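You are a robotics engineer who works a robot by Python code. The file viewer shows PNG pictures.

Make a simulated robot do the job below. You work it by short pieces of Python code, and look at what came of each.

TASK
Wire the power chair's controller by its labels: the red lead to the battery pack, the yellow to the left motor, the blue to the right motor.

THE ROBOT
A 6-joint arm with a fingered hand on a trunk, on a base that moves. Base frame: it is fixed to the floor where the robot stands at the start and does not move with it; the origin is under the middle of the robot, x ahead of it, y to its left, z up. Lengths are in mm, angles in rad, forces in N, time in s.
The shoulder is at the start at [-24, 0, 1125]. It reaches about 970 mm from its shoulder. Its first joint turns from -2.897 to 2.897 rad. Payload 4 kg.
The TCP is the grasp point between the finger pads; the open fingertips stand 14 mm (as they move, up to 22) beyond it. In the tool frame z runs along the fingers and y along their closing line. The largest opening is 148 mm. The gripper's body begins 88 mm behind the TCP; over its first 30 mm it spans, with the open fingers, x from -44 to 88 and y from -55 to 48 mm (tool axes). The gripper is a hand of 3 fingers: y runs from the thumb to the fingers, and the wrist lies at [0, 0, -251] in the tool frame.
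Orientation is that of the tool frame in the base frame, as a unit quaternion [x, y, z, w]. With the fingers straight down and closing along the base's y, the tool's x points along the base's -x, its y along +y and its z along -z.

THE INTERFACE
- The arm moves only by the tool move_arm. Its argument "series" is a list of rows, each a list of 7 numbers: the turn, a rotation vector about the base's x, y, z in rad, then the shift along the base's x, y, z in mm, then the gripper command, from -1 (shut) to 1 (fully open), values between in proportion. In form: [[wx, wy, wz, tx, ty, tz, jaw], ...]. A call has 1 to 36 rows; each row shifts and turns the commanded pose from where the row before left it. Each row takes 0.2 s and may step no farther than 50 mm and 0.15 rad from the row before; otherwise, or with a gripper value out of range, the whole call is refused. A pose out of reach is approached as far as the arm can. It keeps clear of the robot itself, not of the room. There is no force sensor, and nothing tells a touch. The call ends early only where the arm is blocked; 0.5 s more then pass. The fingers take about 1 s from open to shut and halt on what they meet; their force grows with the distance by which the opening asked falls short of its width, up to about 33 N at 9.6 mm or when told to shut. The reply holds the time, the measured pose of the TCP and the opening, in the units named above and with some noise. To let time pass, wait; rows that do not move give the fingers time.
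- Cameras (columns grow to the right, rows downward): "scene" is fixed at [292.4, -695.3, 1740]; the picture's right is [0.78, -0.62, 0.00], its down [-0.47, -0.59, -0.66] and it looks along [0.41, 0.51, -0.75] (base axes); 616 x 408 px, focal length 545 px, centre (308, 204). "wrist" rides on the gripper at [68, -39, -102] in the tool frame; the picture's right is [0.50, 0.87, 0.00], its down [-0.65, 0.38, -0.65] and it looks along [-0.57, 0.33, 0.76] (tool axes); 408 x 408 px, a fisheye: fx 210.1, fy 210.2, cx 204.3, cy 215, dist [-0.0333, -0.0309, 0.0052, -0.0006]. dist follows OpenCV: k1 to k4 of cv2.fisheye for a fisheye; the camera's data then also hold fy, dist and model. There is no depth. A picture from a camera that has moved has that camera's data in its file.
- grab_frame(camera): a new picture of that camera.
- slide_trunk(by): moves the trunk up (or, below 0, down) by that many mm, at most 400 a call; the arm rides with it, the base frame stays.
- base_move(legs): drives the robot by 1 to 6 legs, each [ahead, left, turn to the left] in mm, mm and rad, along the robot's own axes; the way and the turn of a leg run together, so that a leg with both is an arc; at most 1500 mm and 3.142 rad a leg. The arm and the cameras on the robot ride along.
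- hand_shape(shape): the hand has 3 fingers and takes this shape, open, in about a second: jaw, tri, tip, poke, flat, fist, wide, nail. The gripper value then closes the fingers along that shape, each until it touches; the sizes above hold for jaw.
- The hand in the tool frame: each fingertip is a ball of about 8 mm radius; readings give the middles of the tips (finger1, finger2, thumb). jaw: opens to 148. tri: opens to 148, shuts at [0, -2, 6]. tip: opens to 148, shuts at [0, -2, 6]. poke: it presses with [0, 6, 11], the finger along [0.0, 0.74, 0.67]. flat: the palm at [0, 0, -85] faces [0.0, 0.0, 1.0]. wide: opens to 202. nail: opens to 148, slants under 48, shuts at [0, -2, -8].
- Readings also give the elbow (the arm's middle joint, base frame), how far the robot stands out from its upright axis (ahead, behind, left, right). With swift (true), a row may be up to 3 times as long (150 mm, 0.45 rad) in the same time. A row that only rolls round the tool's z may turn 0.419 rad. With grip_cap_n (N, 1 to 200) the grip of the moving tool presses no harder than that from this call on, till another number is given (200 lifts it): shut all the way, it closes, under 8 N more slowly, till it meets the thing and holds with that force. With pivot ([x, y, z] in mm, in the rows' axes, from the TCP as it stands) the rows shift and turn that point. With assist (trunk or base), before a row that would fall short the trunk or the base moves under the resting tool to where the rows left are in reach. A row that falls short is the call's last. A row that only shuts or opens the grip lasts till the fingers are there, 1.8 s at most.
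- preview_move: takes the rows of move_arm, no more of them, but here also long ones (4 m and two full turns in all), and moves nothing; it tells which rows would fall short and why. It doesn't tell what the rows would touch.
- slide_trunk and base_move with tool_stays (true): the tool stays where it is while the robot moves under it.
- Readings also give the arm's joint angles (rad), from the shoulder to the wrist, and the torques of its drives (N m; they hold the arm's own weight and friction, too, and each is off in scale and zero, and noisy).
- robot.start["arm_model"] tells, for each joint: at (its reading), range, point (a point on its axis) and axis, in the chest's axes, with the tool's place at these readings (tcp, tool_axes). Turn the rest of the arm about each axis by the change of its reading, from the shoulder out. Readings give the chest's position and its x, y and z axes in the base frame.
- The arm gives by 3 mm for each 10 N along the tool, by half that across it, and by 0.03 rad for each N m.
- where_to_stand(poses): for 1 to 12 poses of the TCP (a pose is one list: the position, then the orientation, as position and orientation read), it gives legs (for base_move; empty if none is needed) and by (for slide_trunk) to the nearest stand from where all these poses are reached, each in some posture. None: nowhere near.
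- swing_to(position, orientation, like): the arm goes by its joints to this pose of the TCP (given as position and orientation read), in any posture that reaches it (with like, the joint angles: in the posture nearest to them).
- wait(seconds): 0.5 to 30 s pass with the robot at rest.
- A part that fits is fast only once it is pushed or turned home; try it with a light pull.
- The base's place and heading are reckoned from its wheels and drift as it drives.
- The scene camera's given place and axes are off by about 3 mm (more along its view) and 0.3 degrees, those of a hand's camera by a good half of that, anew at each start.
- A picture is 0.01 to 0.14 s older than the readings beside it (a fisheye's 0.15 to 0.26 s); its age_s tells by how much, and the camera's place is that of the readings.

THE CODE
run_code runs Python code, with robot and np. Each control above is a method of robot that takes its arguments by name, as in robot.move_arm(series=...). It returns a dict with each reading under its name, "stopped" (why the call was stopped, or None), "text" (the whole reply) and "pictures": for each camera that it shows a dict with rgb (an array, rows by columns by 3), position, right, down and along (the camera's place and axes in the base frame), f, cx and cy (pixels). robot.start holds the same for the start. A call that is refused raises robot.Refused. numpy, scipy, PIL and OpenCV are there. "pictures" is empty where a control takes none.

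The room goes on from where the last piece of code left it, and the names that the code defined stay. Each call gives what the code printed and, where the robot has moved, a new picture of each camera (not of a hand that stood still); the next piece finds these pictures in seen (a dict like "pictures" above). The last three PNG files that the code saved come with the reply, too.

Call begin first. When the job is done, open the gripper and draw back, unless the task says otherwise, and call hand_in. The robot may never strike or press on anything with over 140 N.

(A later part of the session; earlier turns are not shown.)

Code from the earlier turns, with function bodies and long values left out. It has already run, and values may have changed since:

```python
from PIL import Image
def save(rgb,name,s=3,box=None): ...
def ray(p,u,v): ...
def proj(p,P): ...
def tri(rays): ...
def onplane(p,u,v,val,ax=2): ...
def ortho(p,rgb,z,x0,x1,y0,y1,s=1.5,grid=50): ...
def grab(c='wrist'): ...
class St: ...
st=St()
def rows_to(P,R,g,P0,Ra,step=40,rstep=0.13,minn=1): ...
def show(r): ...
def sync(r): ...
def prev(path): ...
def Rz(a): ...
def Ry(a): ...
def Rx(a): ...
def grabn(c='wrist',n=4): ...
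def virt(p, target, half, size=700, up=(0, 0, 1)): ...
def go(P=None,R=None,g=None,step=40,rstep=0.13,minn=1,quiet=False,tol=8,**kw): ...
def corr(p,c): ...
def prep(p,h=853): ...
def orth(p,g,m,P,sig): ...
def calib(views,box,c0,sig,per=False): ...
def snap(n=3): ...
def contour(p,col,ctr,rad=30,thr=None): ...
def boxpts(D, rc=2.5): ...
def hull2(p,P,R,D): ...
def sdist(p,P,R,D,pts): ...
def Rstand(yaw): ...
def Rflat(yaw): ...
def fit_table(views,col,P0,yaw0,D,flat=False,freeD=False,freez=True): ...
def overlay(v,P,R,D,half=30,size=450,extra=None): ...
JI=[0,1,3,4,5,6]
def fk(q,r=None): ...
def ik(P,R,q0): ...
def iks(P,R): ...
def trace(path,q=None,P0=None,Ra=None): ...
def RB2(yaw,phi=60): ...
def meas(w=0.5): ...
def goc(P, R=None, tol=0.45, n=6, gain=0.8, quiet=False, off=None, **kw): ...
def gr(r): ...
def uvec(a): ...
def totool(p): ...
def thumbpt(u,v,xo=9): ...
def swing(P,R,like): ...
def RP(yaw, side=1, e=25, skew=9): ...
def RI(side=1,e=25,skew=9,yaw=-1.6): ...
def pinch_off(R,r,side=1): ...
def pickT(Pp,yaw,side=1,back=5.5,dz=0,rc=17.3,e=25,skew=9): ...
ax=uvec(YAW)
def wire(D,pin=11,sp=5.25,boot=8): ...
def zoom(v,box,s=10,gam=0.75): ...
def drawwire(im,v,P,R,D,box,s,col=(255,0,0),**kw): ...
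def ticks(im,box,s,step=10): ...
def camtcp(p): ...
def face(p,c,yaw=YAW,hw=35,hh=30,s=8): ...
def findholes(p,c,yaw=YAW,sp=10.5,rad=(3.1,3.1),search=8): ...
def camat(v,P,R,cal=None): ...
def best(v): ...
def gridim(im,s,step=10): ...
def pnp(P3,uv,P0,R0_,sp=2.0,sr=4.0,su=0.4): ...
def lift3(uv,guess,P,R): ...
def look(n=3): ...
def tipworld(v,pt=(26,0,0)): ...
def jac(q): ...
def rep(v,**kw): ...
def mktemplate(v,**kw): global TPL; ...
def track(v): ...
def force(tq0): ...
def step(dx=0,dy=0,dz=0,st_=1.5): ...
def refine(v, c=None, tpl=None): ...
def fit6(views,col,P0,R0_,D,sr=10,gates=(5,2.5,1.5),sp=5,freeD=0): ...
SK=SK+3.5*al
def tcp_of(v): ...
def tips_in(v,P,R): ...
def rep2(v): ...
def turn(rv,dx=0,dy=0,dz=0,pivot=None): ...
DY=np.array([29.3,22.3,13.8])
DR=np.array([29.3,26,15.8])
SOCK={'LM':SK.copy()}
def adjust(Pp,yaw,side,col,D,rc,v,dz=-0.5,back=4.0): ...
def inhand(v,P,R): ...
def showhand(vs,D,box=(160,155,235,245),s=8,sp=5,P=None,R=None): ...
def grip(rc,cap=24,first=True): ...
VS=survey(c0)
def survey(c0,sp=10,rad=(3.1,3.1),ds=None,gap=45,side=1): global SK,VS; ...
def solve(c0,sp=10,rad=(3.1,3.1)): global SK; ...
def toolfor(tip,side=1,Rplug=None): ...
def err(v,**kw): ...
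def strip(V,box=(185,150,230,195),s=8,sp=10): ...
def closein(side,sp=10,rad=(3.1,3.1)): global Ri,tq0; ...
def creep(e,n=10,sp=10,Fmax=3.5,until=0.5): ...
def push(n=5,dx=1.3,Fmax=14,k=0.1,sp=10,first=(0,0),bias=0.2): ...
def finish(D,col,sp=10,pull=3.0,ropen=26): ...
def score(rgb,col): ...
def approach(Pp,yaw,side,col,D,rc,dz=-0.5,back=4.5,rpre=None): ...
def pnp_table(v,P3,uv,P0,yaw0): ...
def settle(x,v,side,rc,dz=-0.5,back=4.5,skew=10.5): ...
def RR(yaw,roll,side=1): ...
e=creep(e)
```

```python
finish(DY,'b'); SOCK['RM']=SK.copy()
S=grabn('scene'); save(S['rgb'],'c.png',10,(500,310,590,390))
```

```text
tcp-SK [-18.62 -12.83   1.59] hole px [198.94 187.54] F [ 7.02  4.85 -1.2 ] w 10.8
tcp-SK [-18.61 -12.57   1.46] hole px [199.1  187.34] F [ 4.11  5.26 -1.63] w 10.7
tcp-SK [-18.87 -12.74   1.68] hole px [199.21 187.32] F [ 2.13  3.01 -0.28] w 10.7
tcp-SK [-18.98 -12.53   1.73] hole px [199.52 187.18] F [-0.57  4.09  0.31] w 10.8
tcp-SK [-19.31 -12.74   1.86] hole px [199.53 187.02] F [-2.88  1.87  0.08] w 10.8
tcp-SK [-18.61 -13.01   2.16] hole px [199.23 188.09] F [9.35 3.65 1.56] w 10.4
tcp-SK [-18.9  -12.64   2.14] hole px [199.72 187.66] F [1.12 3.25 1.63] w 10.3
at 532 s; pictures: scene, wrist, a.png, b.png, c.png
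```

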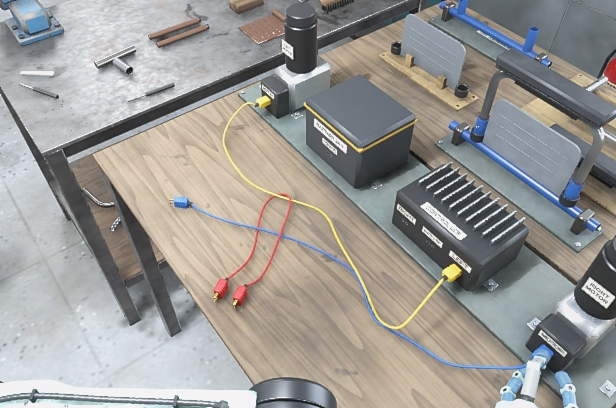

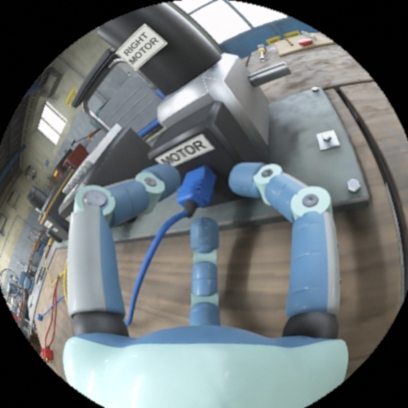

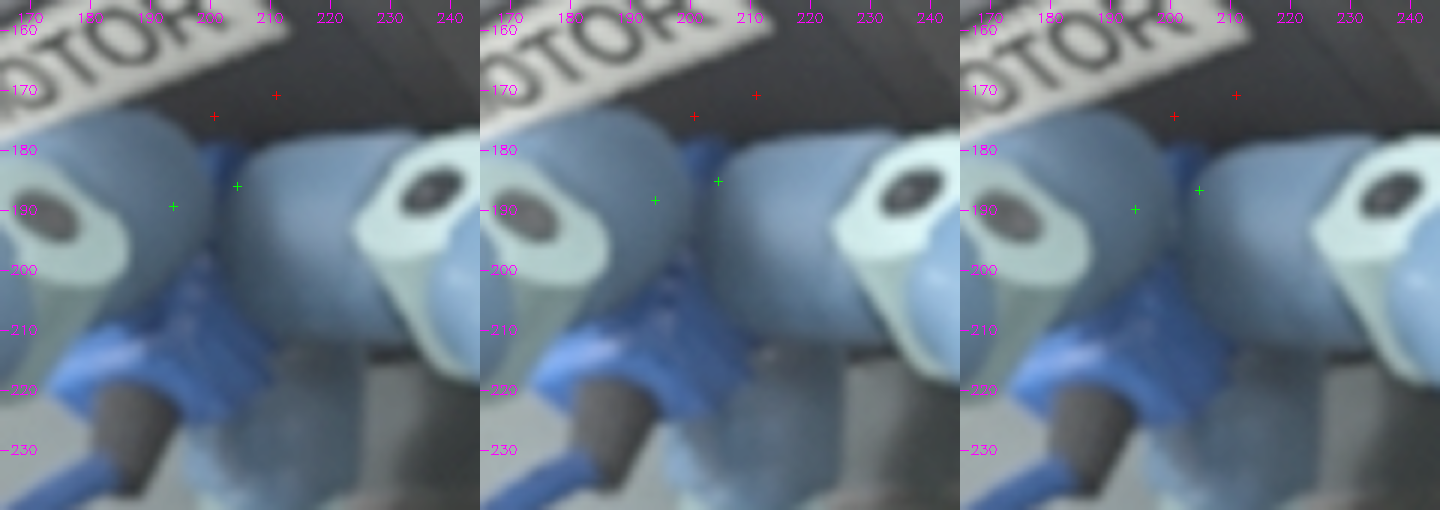

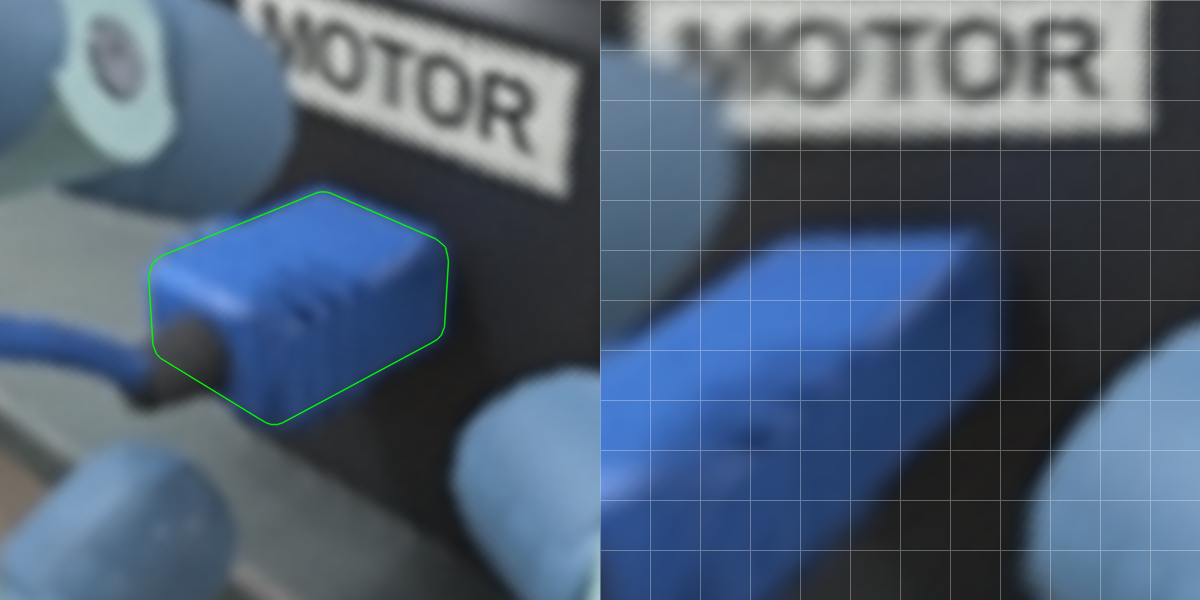

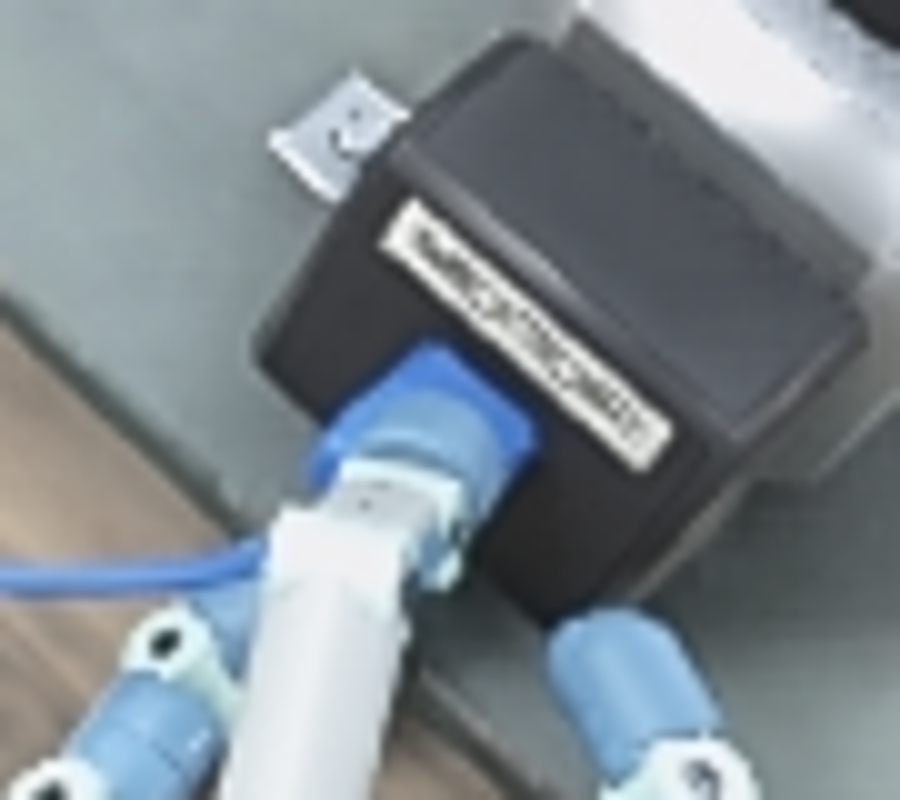

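```python
go(st.P-st.R.apply([0,0,1])*45+[0,0,3],step=8)
go(st.P+[-20,0,110],step=15)
T,Rb=pickT(np.array([504,-158,864.5]),210,-1,rc=17.6)
qs=iks(T,Rb); print([q[JI] for q in qs])
q=[q for q in qs if q[5]>0][0]
path=[(T+[0,0,100],Rb),([560,-170,990],RR(260,0,-1)),([650,-130,990],RR(310,20,-1)),([730,-60,960],RR(345,60,-1)),([790,-25,930],RR(358.4,90,-1)),([846,-20,906],RI(-1,20,5))]
trace(path,q=q,P0=T,Ra=Rb)
print([q[JI] for q in iks([838,-338,906],RI(-1,20,5))],[q[JI] for q in iks([840,-268,906],RI(-1,20,5))])
print(st.r['joint angles'])
```

```text
t 534.1 pos [773.9, -648.6, 916.5] dP [-1.47  0.22 -0.48] dR [-3.  4. -0.] w 38.1 stop None
t 536.1 pos [753.4, -650.1, 1028.7] dP [-1.97 -1.28  1.72] dR [-0.  5. -3.] w 38.1 stop None
[array([-0.44,  1.19,  1.01, -0.26,  1.95, -0.15])]
[ 510.1  -154.17  975.01] [-0.45  0.99  1.11 -0.27  2.05 -0.17] maxstep 0.02 BAD
[ 560. -170.  990.] [-0.65  0.81  1.48 -0.85  1.68 -0.52] maxstep 0.05 BAD
[ 650. -130.  990.] [-0.69  0.7   1.71 -1.34  1.27 -1.05] maxstep 0.05 
[730. -60. 960.] [-0.69  0.88  1.54 -1.65  1.19 -1.81] maxstep 0.07 
[790. -25. 930.] [-0.67  1.12  1.27 -1.88  1.26 -2.29] maxstep 0.04 
[846. -20. 906.] [-0.6   1.27  1.05 -2.03  1.18 -2.27] maxstep 0.02 
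[array([-0.09,  1.03,  1.65,  0.51, -1.2 ,  1.37]), array([-0.09,  1.03,  1.65, -2.63,  1.2 , -1.77])] [array([-0.22,  1.05,  1.59,  0.65, -1.2 ,  1.3 ]), array([-0.22,  1.05,  1.59, -2.49,  1.2 , -1.85])]
[0.808, 0.965, 0.0, 1.337, 1.873, 1.292, 0.344]
at 536 s; pictures: scene, wrist
```

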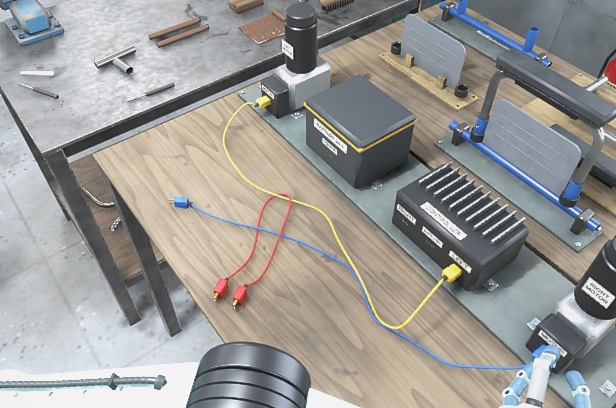

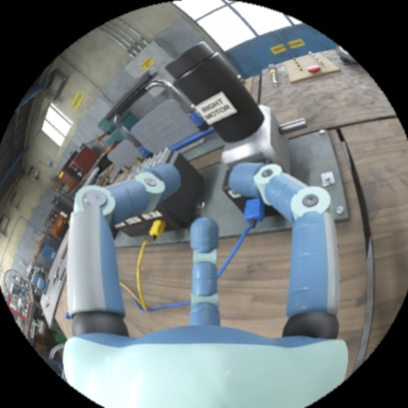

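```python
go([660,-520,1100])
r=robot.slide_trunk(by=30); sync(r); print(r['position'],r['chest position'],r['trunk travel left (down, up)'])
Rh=RP(210,-1,e=55); Th=np.array([520,-150,1040.])
q=[q for q in iks(Th,Rh) if q[5]>0][0]; print(q)
swing(Th,Rh,q)
T,Rb=pickT(np.array([504,-158,864.5]),210,-1,rc=17.6)
Thov=T+[0,0,38]+uvec(210-90)*15
trace([(Thov+[0,0,25],RP(210,-1,e=35)),(Thov,Rb),(T,Rb)])
print(prev([(Thov+[0,0,25],RP(210,-1,e=35)),(Thov,Rb),(T,Rb)]))
```

```text
t 537.6 pos [659.8, -520.6, 1098.8] dP [-0.2 -0.6 -1.2] dR [-1.  5. -7.] w 38.1 stop None
[655.7, -521.0, 1131.8] [81.7, -295.1, 1158.9] [-306.0, 11.0]
[-0.43  0.61  0.    1.5  -0.17  1.54 -0.18]
t 541.6 pos [519.8, -150.2, 1039.5] dP [-0.2 -0.2 -0.5] dR [-3. -4.  1.] w 38.0 stop None
[-0.435, 0.609, 0.0, 1.511, -0.175, 1.536, -0.173]
[ 502.6  -141.18  938.01] [-0.47  0.99  1.28 -0.2   1.73 -0.12] maxstep 0.03 
[ 502.6  -141.18  913.01] [-0.47  1.17  1.1  -0.22  1.91 -0.12] maxstep 0.02 
[ 510.1  -154.17  875.01] [-0.45  1.26  1.03 -0.24  1.89 -0.14] maxstep 0.01 
every row is in reach
fingertips at the last pose, as now bent (base frame): [[496.0, -136.0, 861.0], [525.0, -171.0, 861.0], [497.0, -165.0, 896.0]]
at 542 s; pictures: scene, wrist
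```

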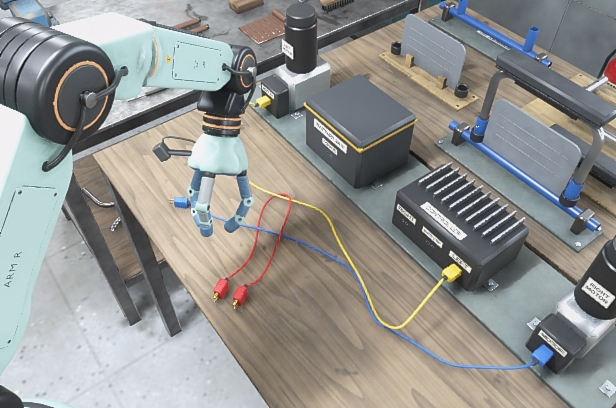

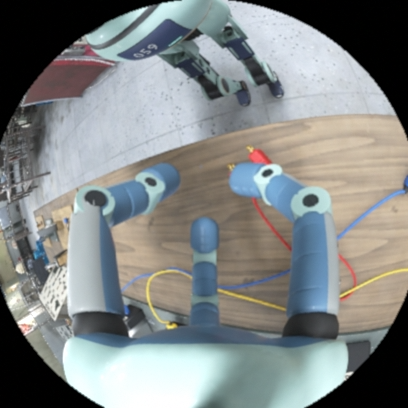

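```python
go(Thov+[0,0,25],RP(210,-1,e=35),g=gr(32),step=20,rstep=0.1); A0=look()
go(Thov,Rb,step=10,rstep=0.08); A=look(4)
x,e,k=fit_table([A],'r',[504,-158,864.5],210,DR,freez=False); print(x,e,k)
x2,e,k=fit_table([A0],'r',[504,-158,864.5],210,DR,freez=False); print(x2,e,k)
Image.fromarray(np.hstack([overlay(A0,x2[:3],Rstand(x2[3]),x2[4:],half=45,size=600),overlay(A,x[:3],Rstand(x[3]),x[4:],half=45,size=600),ortho(A,A['rgb'],877,474,534,-188,-128,10,10)])).save('a.png')
```

```text
t 543.5 pos [504.2, -140.1, 940.0] dP [1.6  1.08 1.99] dR [5. 1. 1.] w 49.7 stop None
t 545.0 pos [502.3, -140.8, 914.2] dP [-0.3   0.38  1.19] dR [-7. -1. -2.] w 49.7 stop None
[ 505.27 -155.34  864.5   210.79   29.3    26.     15.8 ] 0.46185612440631474 141
[ 504.13 -157.44  864.5   210.17   29.3    26.     15.8 ] 0.5130931876417648 109
at 545 s; pictures: scene, wrist, a.png
```

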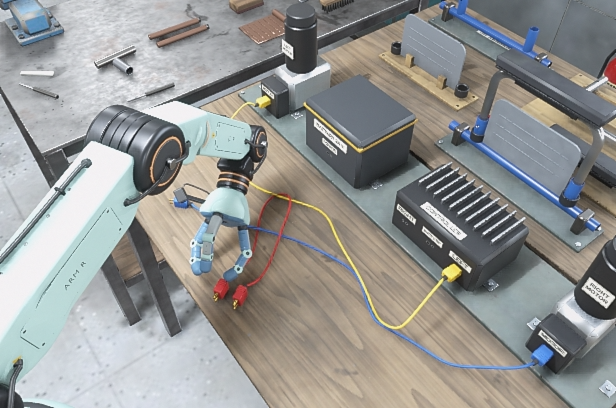

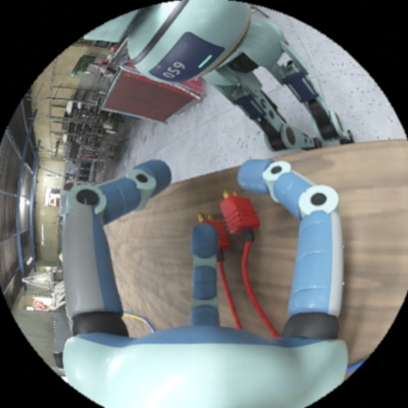

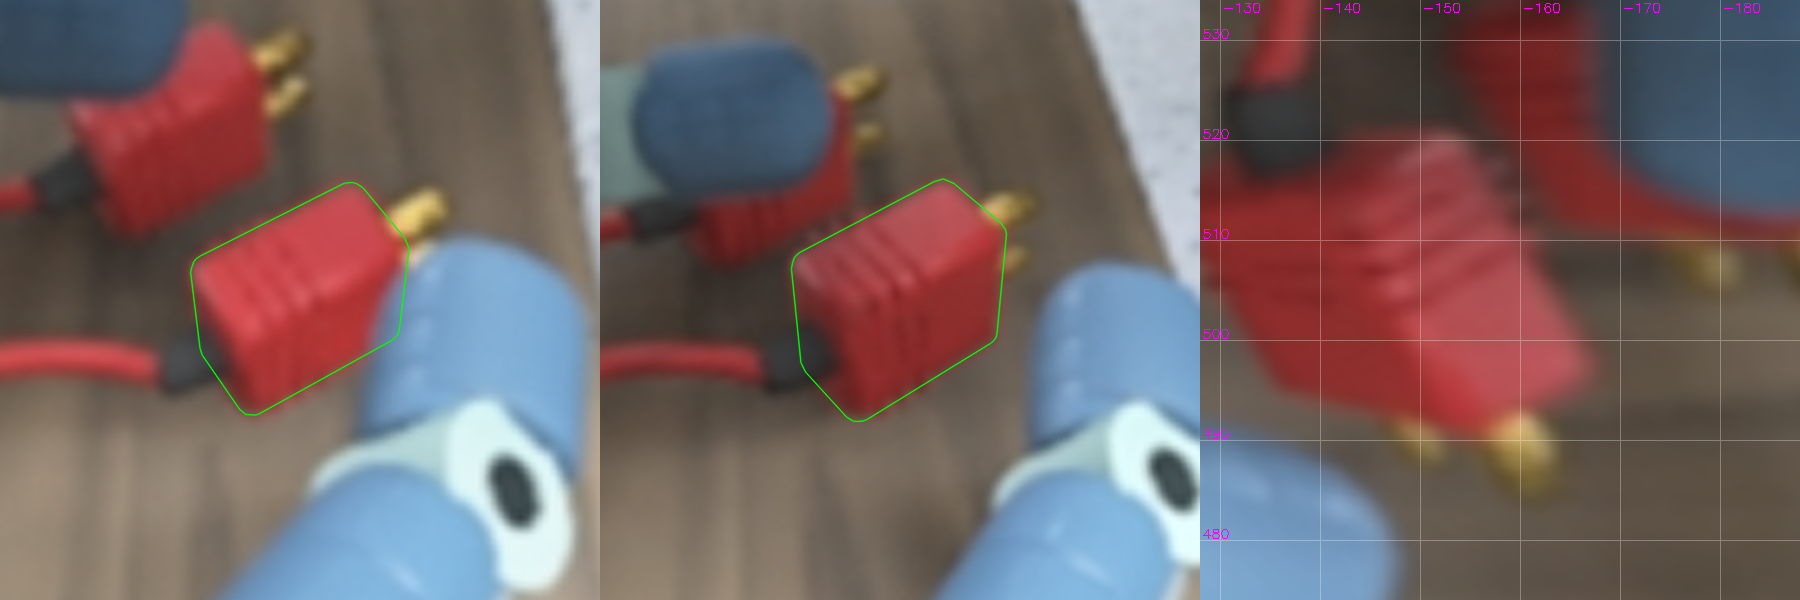

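```python
x,Vg=approach(np.array([504.8,-156.2,864.5]),210.5,-1,'r',DR,17.6)
Vg=settle(x,Vg,-1,17.6)
x,e,k=fit_table([Vg],'r',x[:3],x[3],DR,freez=False); print(x,e,k); print(tips_in(Vg,x[:3],Rstand(x[3])))
Ppt,Rpt=inhand(Vg,x[:3],Rstand(x[3])); Ppt0,Rpt0=Ppt,Rpt
BL=(175,155,250,245)
showhand([Vg],DR,box=BL,s=9,sp=6)
```

```text
fit [ 505.62 -156.17  864.5   213.3 ] 0.5758710415930438 116
tips in plug frame [[ -3.33   0.68  19.94]
 [ -7.56   0.59 -18.63]
 [  9.01  30.65  -1.02]] [-2.56, -26.1, 0.05, -4.13, -0.27, 1.18, 0.05]
tips in plug frame [[ -1.98  -1.08  19.39]
 [ -9.09  -1.17 -18.75]
 [  8.75  28.88  -2.43]] [-2.83, -25.09, 0.37, -4.2, -0.28, 1.11, 0.03]
[ 505.59 -155.47  864.5   214.14   29.3    26.     15.8 ] 0.5229065890967971 98
[[ -1.89  -1.08  18.76]
 [ -8.44  -1.17 -19.48]
 [  9.16  28.88  -2.9 ]]
at 551 s; pictures: scene, wrist, a.png
```

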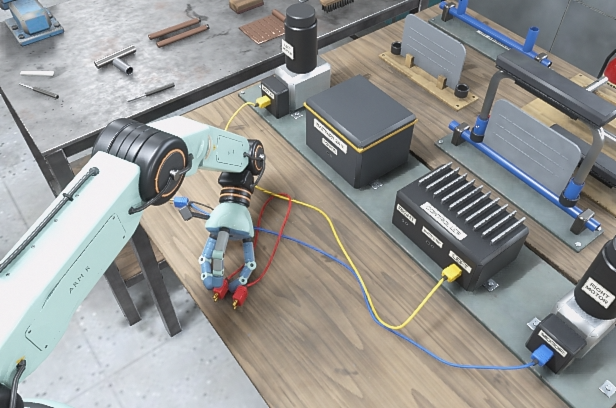

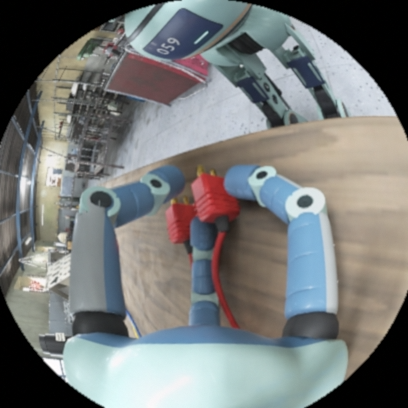

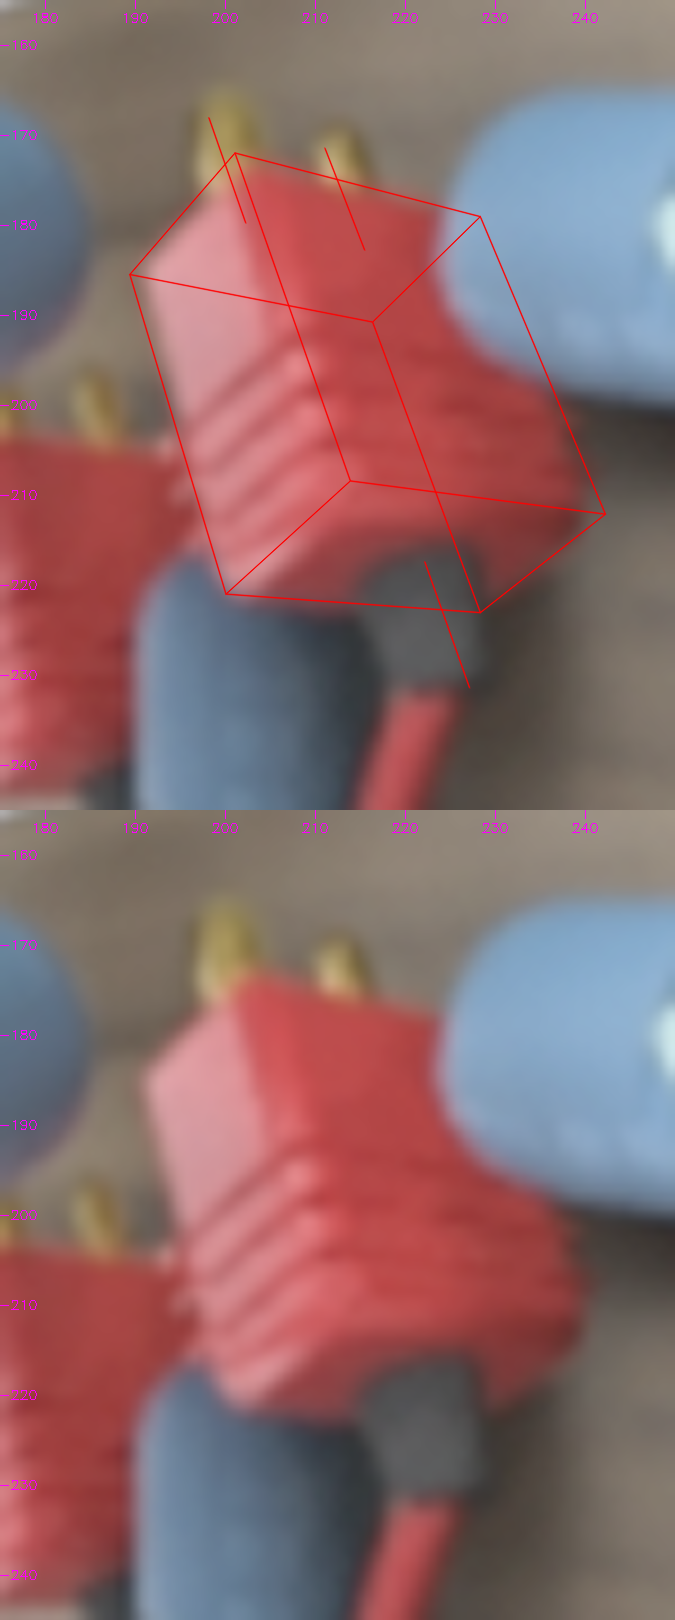

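```python
PRG=np.array([(26.5,5.7,0),(26.5,-5.7,0),(-23.5,0,0),(-14.2,-11.7,6.6),(-14.5,11.2,-6.8),(13.8,9.5,7),(13.9,11.8,-7)])
uvr=np.array([(199.7,165.7),(212.2,169.5),(222.7,229.3),(239.8,212.3),(201.5,221.3),(202.8,172.5),(191,185)])
x=pnp_table(Vg,PRG,uvr,x[:3],211)
Ppt,Rpt=inhand(Vg,x[:3],Rstand(x[3])); Ppt0,Rpt0=Ppt,Rpt
print(tips_in(Vg,x[:3],Rstand(x[3])))
V1=grip(17.6)
go(st.P+[0,0,35],step=6); V2=look(); print(V2['tips'].tolist(),st.r['width'])
showhand([Vg,V1,V2],DR,box=BL,s=8,sp=5.7*1)
```

```text
table pnp [ 505.24 -155.96  211.63] [-1.   0.1 -1.3 -0.4  2.3  0.5  0.3  0.8 -0.6 -0.3  1.8  0.  -0.8 -0.9]
[[ -1.62  -1.08  19.05]
 [ -9.84  -1.17 -18.86]
 [  8.47  28.88  -3.07]]
[[13.5, 6.1, 4.1], [-13.7, 3.8, 3.8], [0.3, -9.5, 3.3]] 17.0
t 556.7 pos [509.2, -152.4, 909.4] dP [-1.35  0.52 -0.69] dR [-5. -1.  2.] w 16.8 stop None
[[13.5, 6.1, 4.1], [-12.8, 6.2, 4.3], [0.3, -9.5, 3.3]] 16.8
at 557 s; pictures: scene, wrist, a.png
```

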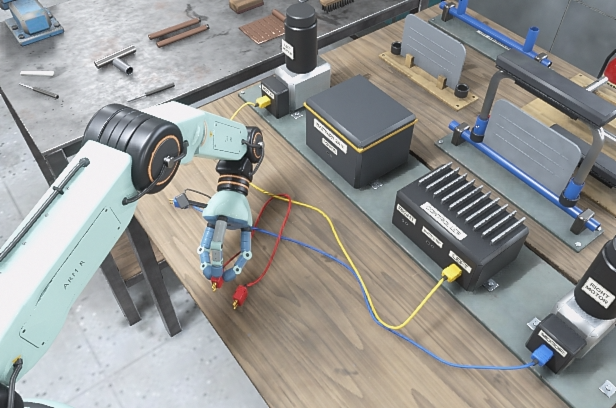

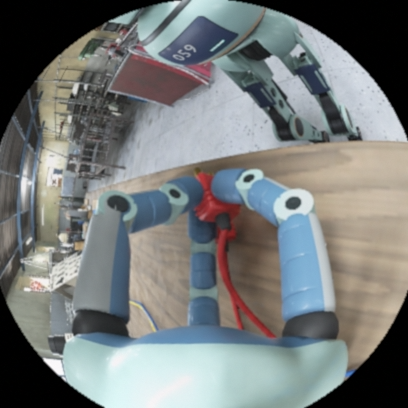

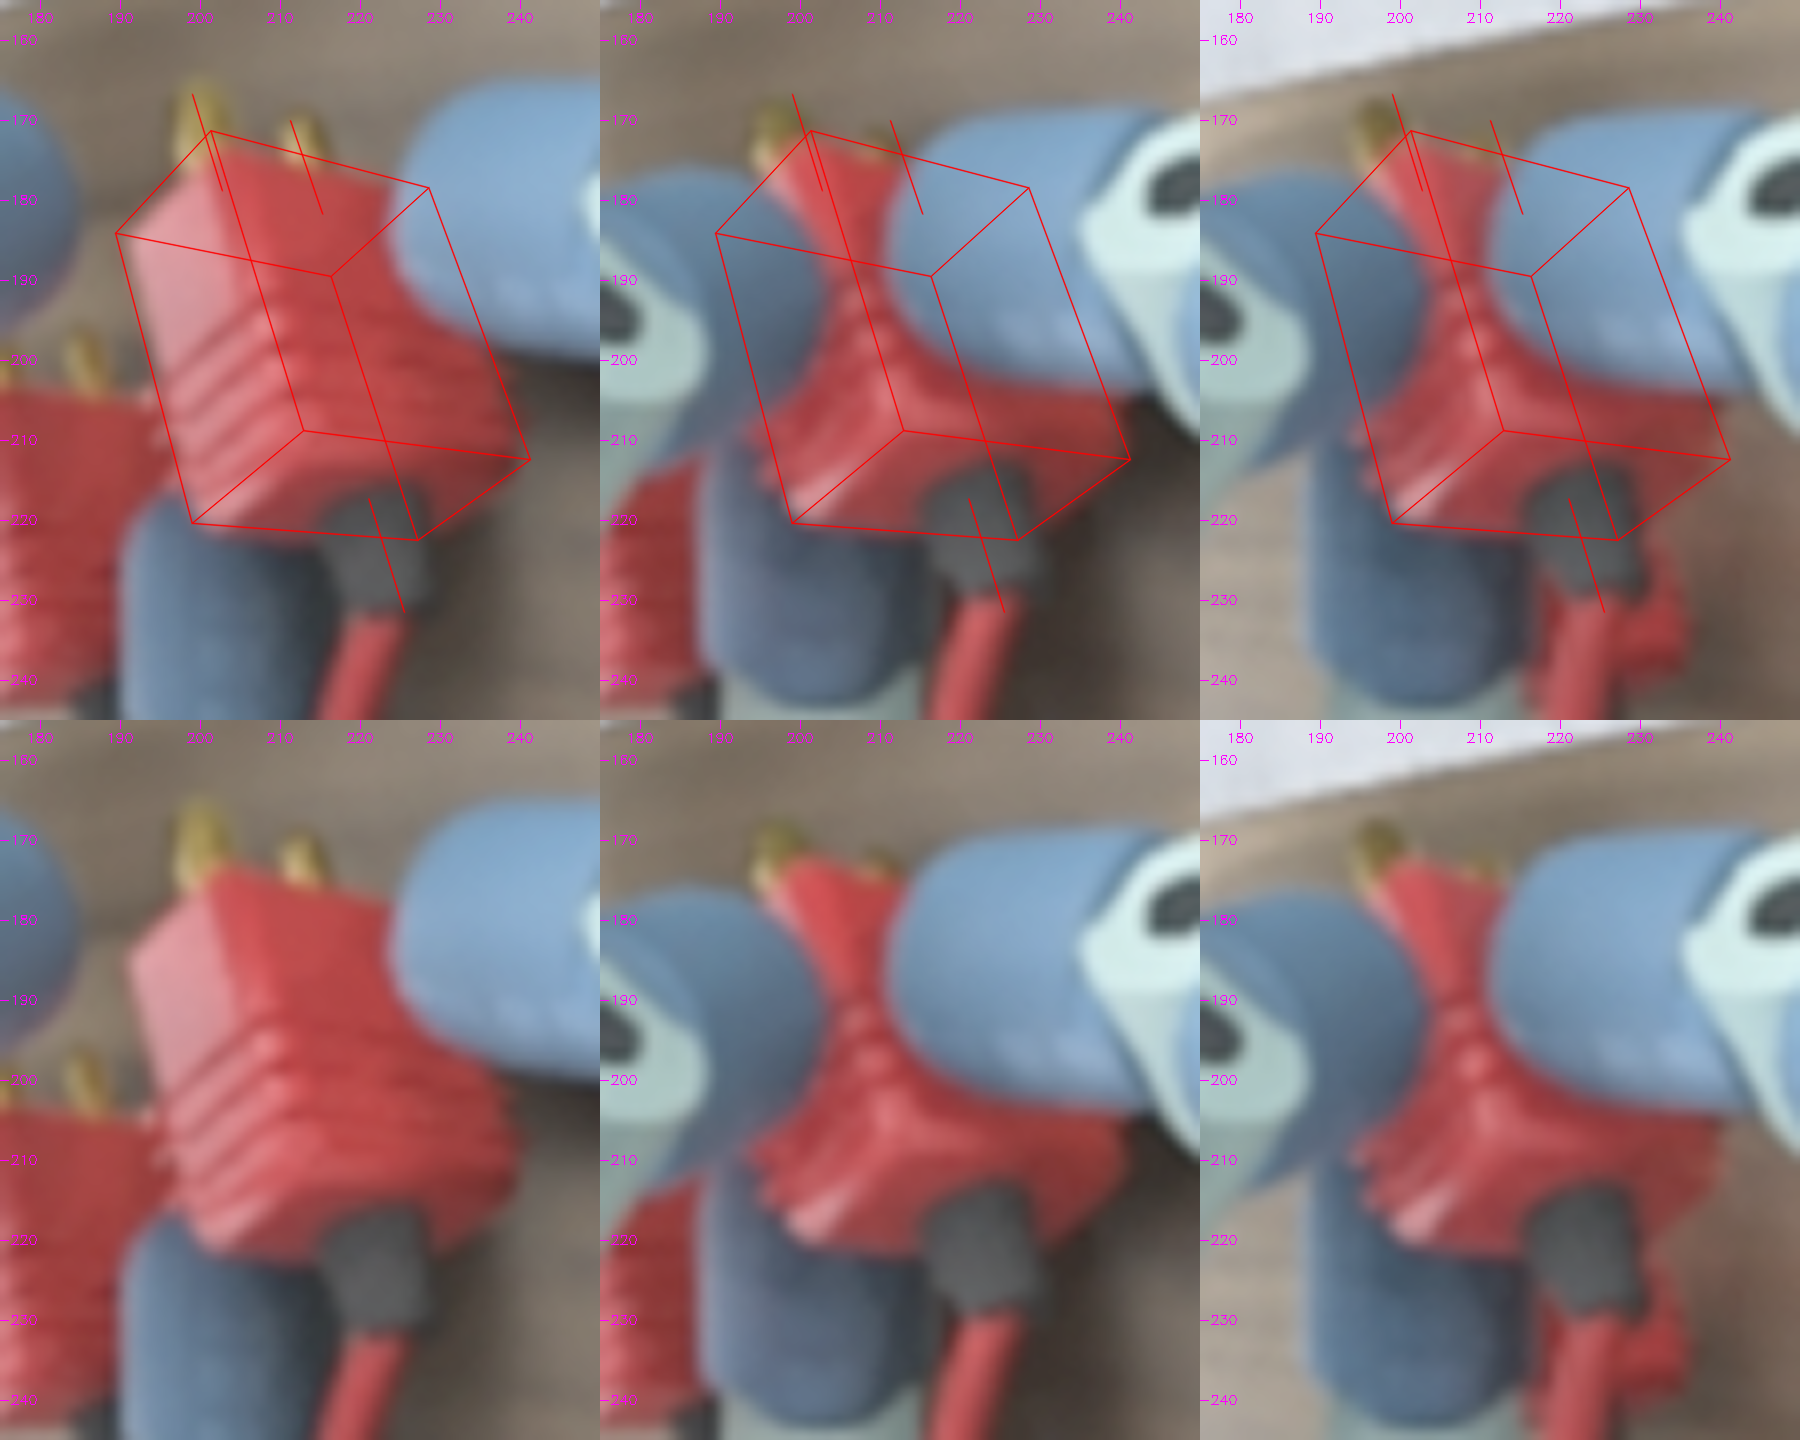

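```python
path=[([520,-130,960],RR(238,0,-1)),([570,-90,990],RR(275,0,-1)),([650,-50,990],RR(315,20,-1)),([730,-30,965],RR(345,60,-1)),([775,-25,940],RR(358.4,90,-1))]
trace(path)
Ss=[]
for P,R in path:
    go(P,R,step=15,rstep=0.09); Ss.append(grab('scene')['rgb'])
A=look(); print(A['tips'].tolist(),st.r['width'])
save(np.vstack([np.hstack([s_[60:330,120:440] for s_ in Ss[i:i+2]]) for i in(1,3)]),'b.png',2.5)
```

```text
[ 520. -130.  960.] [-0.64  1.04  1.26 -0.52  1.83 -0.34] maxstep 0.02 
[570. -90. 990.] [-0.81  0.91  1.46 -0.92  1.6  -0.55] maxstep 0.03 
[650. -50. 990.] [-0.81  0.85  1.59 -1.3   1.28 -1.06] maxstep 0.05 
[730. -30. 965.] [-0.74  0.99  1.47 -1.6   1.2  -1.8 ] maxstep 0.06 
[775. -25. 940.] [-0.7   1.16  1.35 -1.87  1.28 -2.2 ] maxstep 0.03 
t 558.7 pos [517.9, -129.7, 959.1] dP [-2.1  0.3 -0.9] dR [-2. -1.  1.] w 16.8 stop None
t 560.8 pos [569.6, -88.7, 991.2] dP [-0.4  1.3  1.2] dR [-3.  6.  4.] w 16.3 stop None
t 563.0 pos [650.9, -49.6, 990.3] dP [0.9 0.4 0.3] dR [ 0. -2.  2.] w 16.0 stop None
t 565.5 pos [730.1, -30.4, 965.2] dP [ 0.1 -0.4  0.2] dR [-4. -2. -2.] w 15.4 stop None
t 567.6 pos [773.5, -26.0, 940.7] dP [-1.5 -1.   0.7] dR [ 0. -2.  3.] w 15.9 stop None
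[[13.5, 6.1, 4.1], [-12.8, 6.3, 4.3], [-0.4, -10.0, 3.9]] 15.9
at 568 s; pictures: scene, wrist, b.png
```

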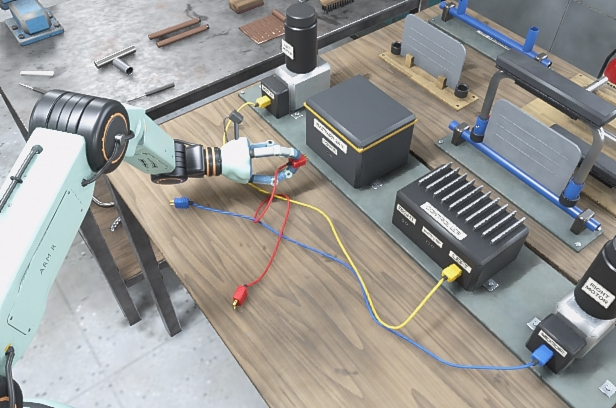

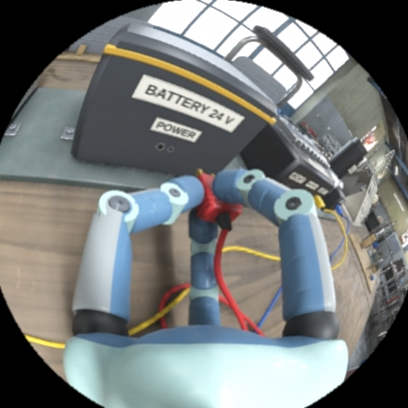

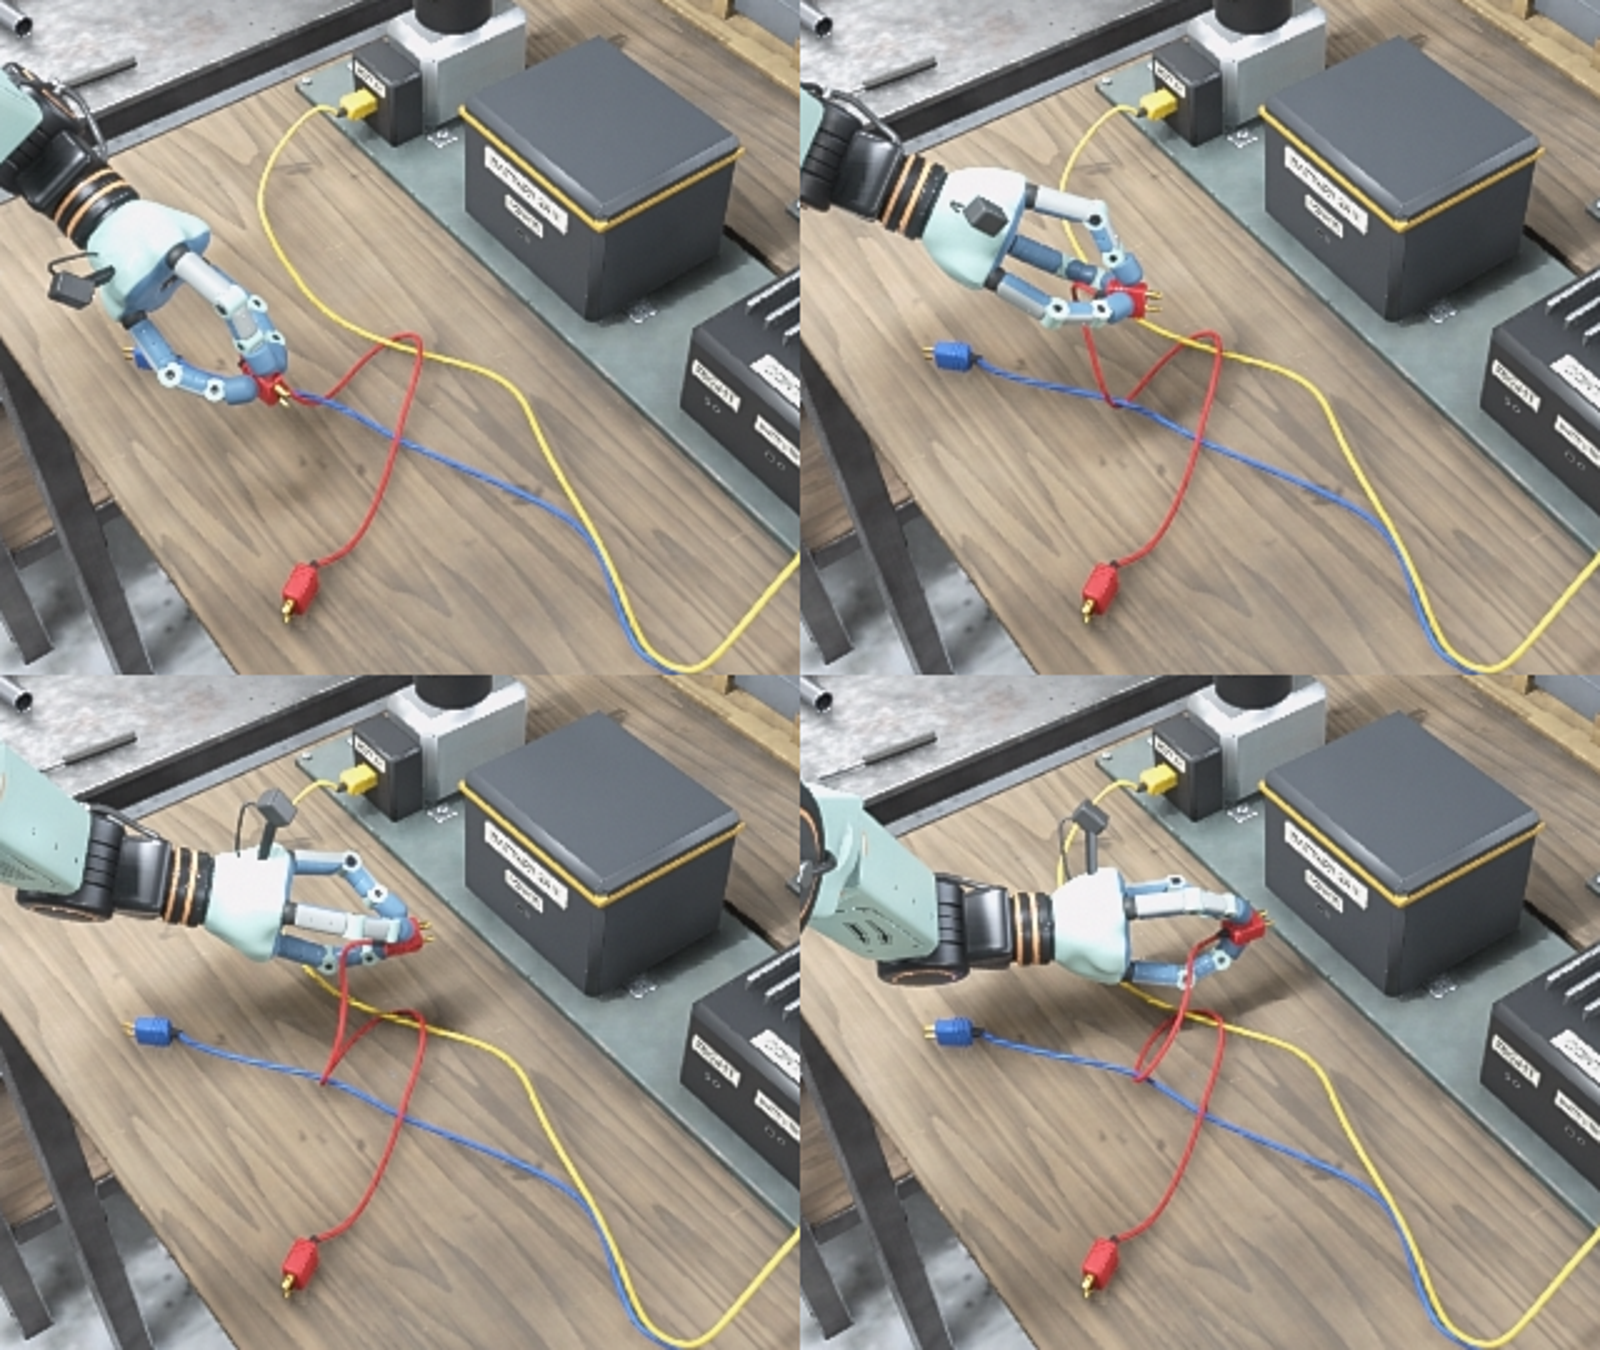

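```python
c0=onplane(A,165.3,148.3,867,0); print(c0)
TIP=np.array([26.5,0,0])
survey(c0,sp=11.5,rad=(4,3.1),side=-1,gap=48,ds=[(0,0,0),(12,25,-8),(10,-35,-8),(-10,-35,25),(-10,15,30),(18,0,-10)])
A=look(5); print(A['tips'].tolist())
showhand([Vg,A],DR,box=BL,s=9,sp=5.7)
Image.fromarray(gridim(face(VS[2],SK,hw=15,hh=10,s=30),30,2)).save('c.png')
```

```text
[867.   -36.09 904.68]
[0.77, 0.74, 0.76, 0.73, 0.69, 0.77]
[0.78, 0.74, 0.76, 0.74, 0.7, 0.78]
[865.93 -35.16 905.41] [0.36, 0.81, 0.39, 0.38, 0.3, 0.47]
[[13.3, 4.6, 5.4], [-13.6, 5.2, 5.0], [-0.4, -8.7, 2.6]]
at 579 s; pictures: scene, wrist, b.png, a.png, c.png
```

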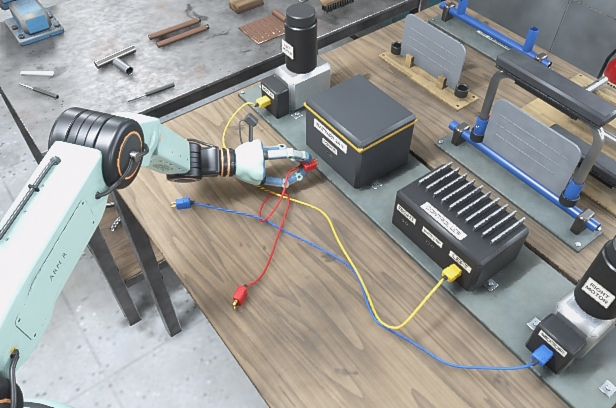

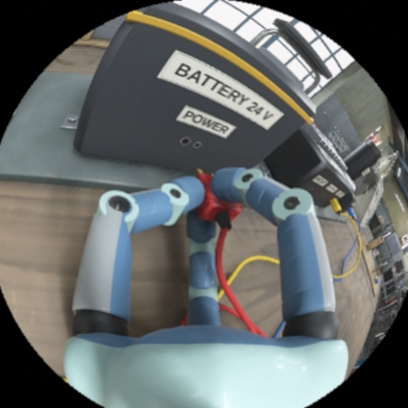

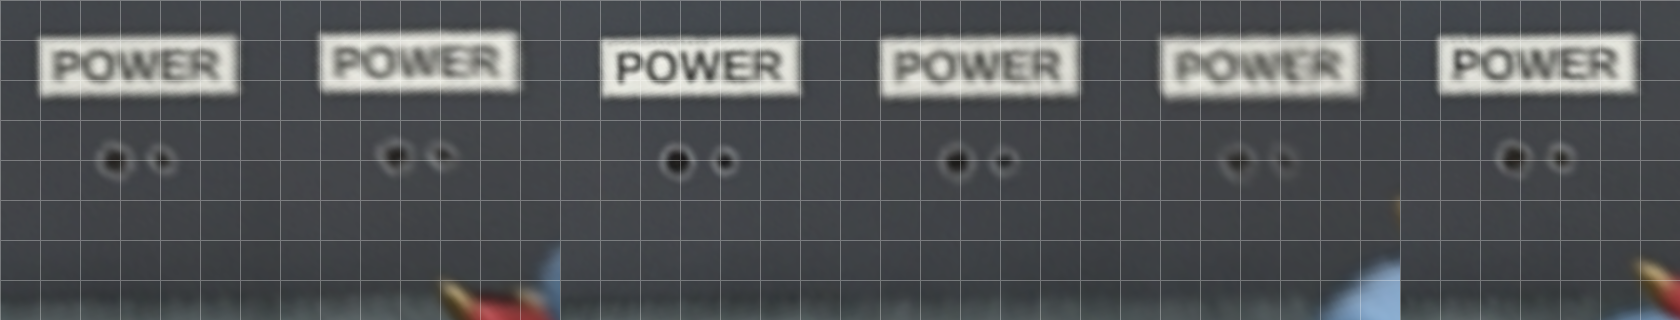

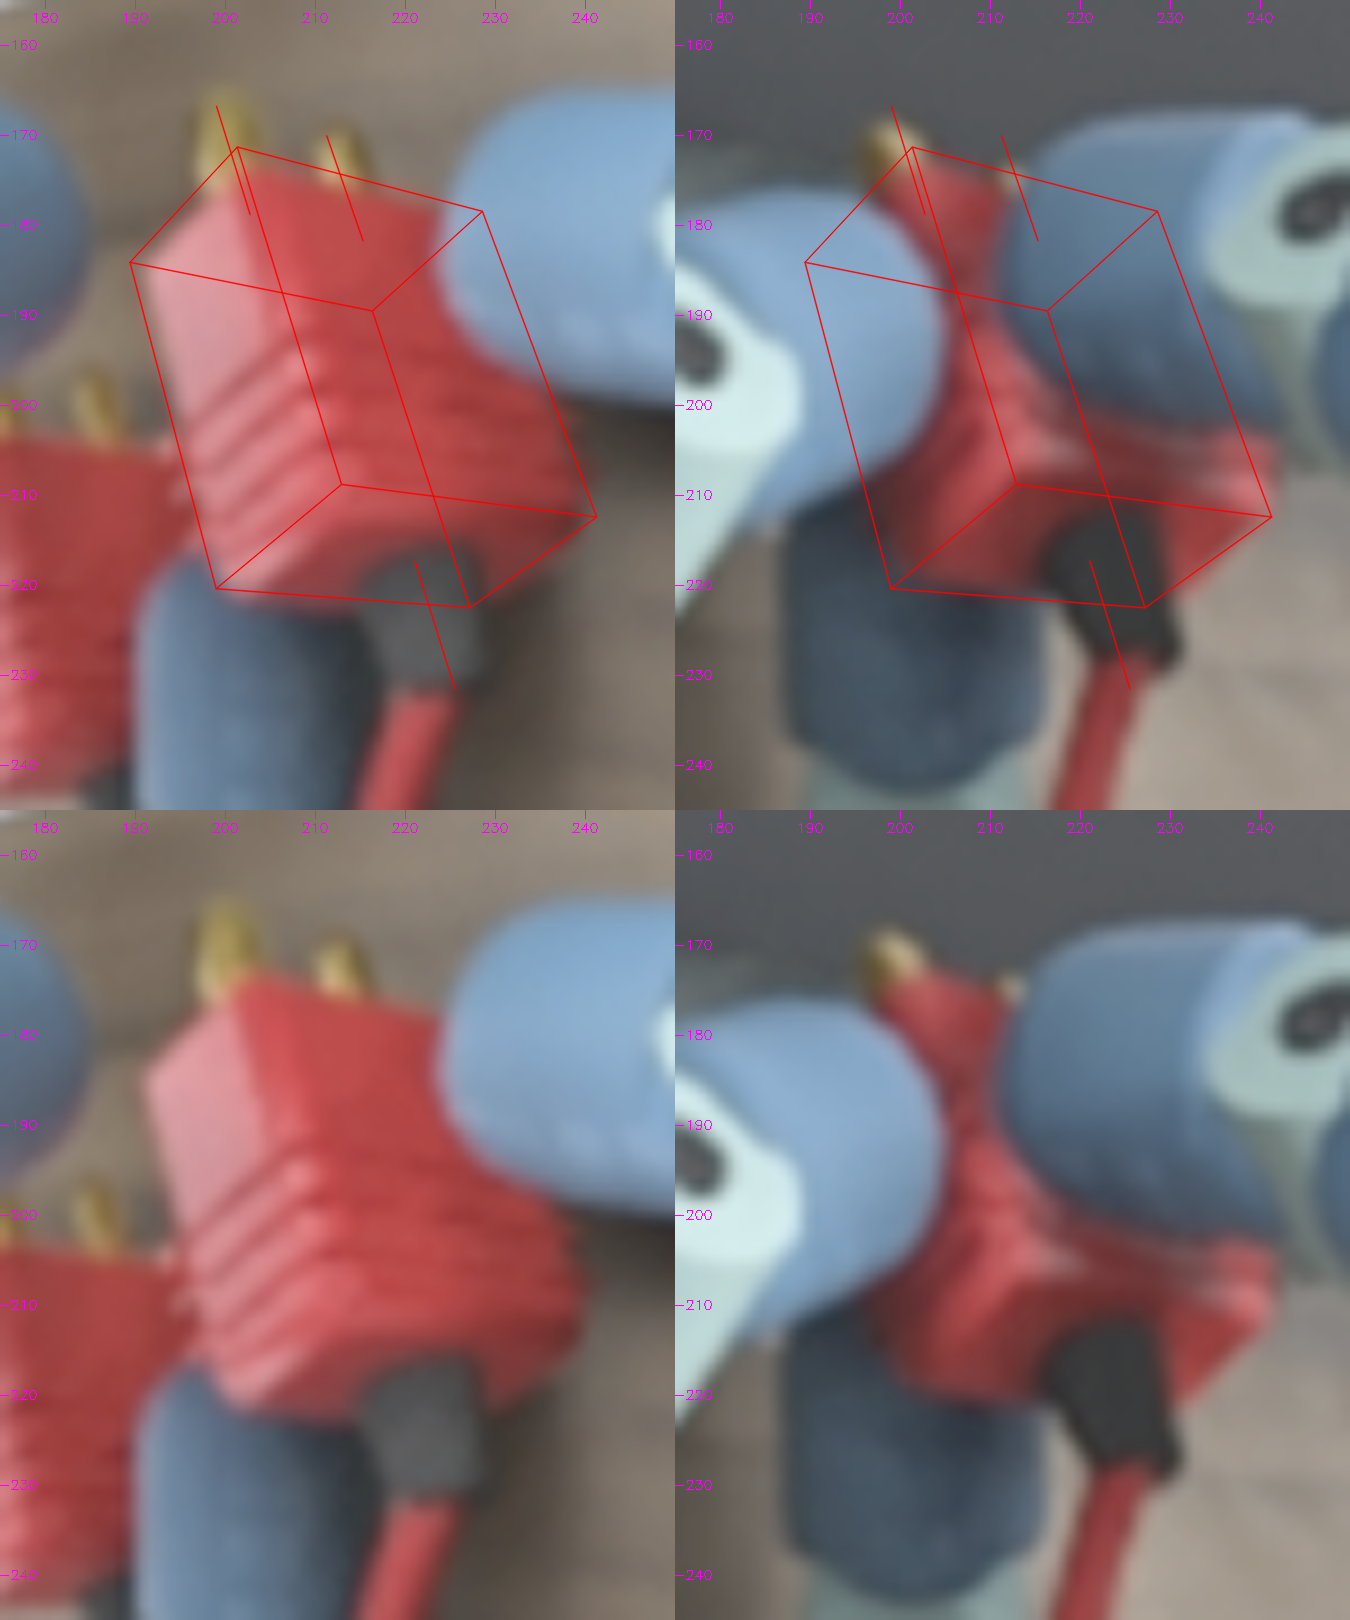

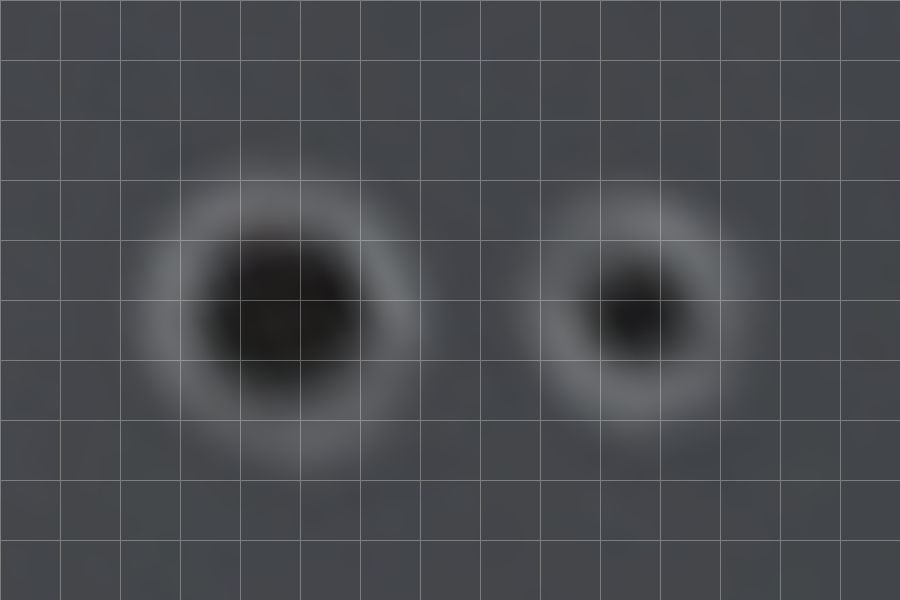

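```python
uv0=np.array([(199.7,165.6),(212.2,169.4),(222.8,230.8),(240,211.7),(201.1,221.4),(202.8,172.6),(223.3,215.3),(214.8,221.7)])
uv1=np.array([(198,168.7),(211.2,173.1),(225.2,227.4),(241.7,209.4),(201.7,219.2),(202.6,172.6),(224.4,211.4),(215.8,217.6)])
GR=[(26.5,6,0),(26.5,-6,0),(-23.5,0,0),(-14.2,-11.7,6.6),(-14.5,11.2,-6.8),(13.8,9.5,7),(-15,0,4.5),(-15,4,-2)]
P3=lift3(uv0,GR,Ppt0,Rpt0); print(P3); P3r=P3.copy()
Ppt,Rpt=pnp(P3,uv1,Ppt0,Rpt0,sp=1.5,sr=7)
TIP=P3[:2].mean(0)-[0.7,0,0]; print(TIP)
T,Ri=toolfor(SK-ax*13,-1); print(T,Ri.apply([0,0,1]),Ri.apply([0,0,-251])+T, 'knuckle',Ri.apply([-41,24,-45])+T)
showhand([A],DR,box=BL,s=9,sp=6)
```

```text
[[ 26.34   5.27   0.58]
 [ 26.2   -6.57   0.34]
 [-23.65   0.96  -1.1 ]
 [-13.37 -11.56   6.99]
 [-14.77  11.1   -6.87]
 [ 14.04  10.4    6.3 ]
 [-15.11   1.04   3.26]
 [-16.65   3.77  -2.73]]
pnp dP [ 0.8  -0.4  -0.44] drot in plug axes [ 1.67  8.94 -4.04] res 1.2
[25.57 -0.65  0.46]
[821.16 -23.62 903.02] [ 0.92 -0.39 -0.04] [589.98  73.68 912.45] knuckle [768.16 -29.79 865.14]
at 579 s; pictures: a.png
```

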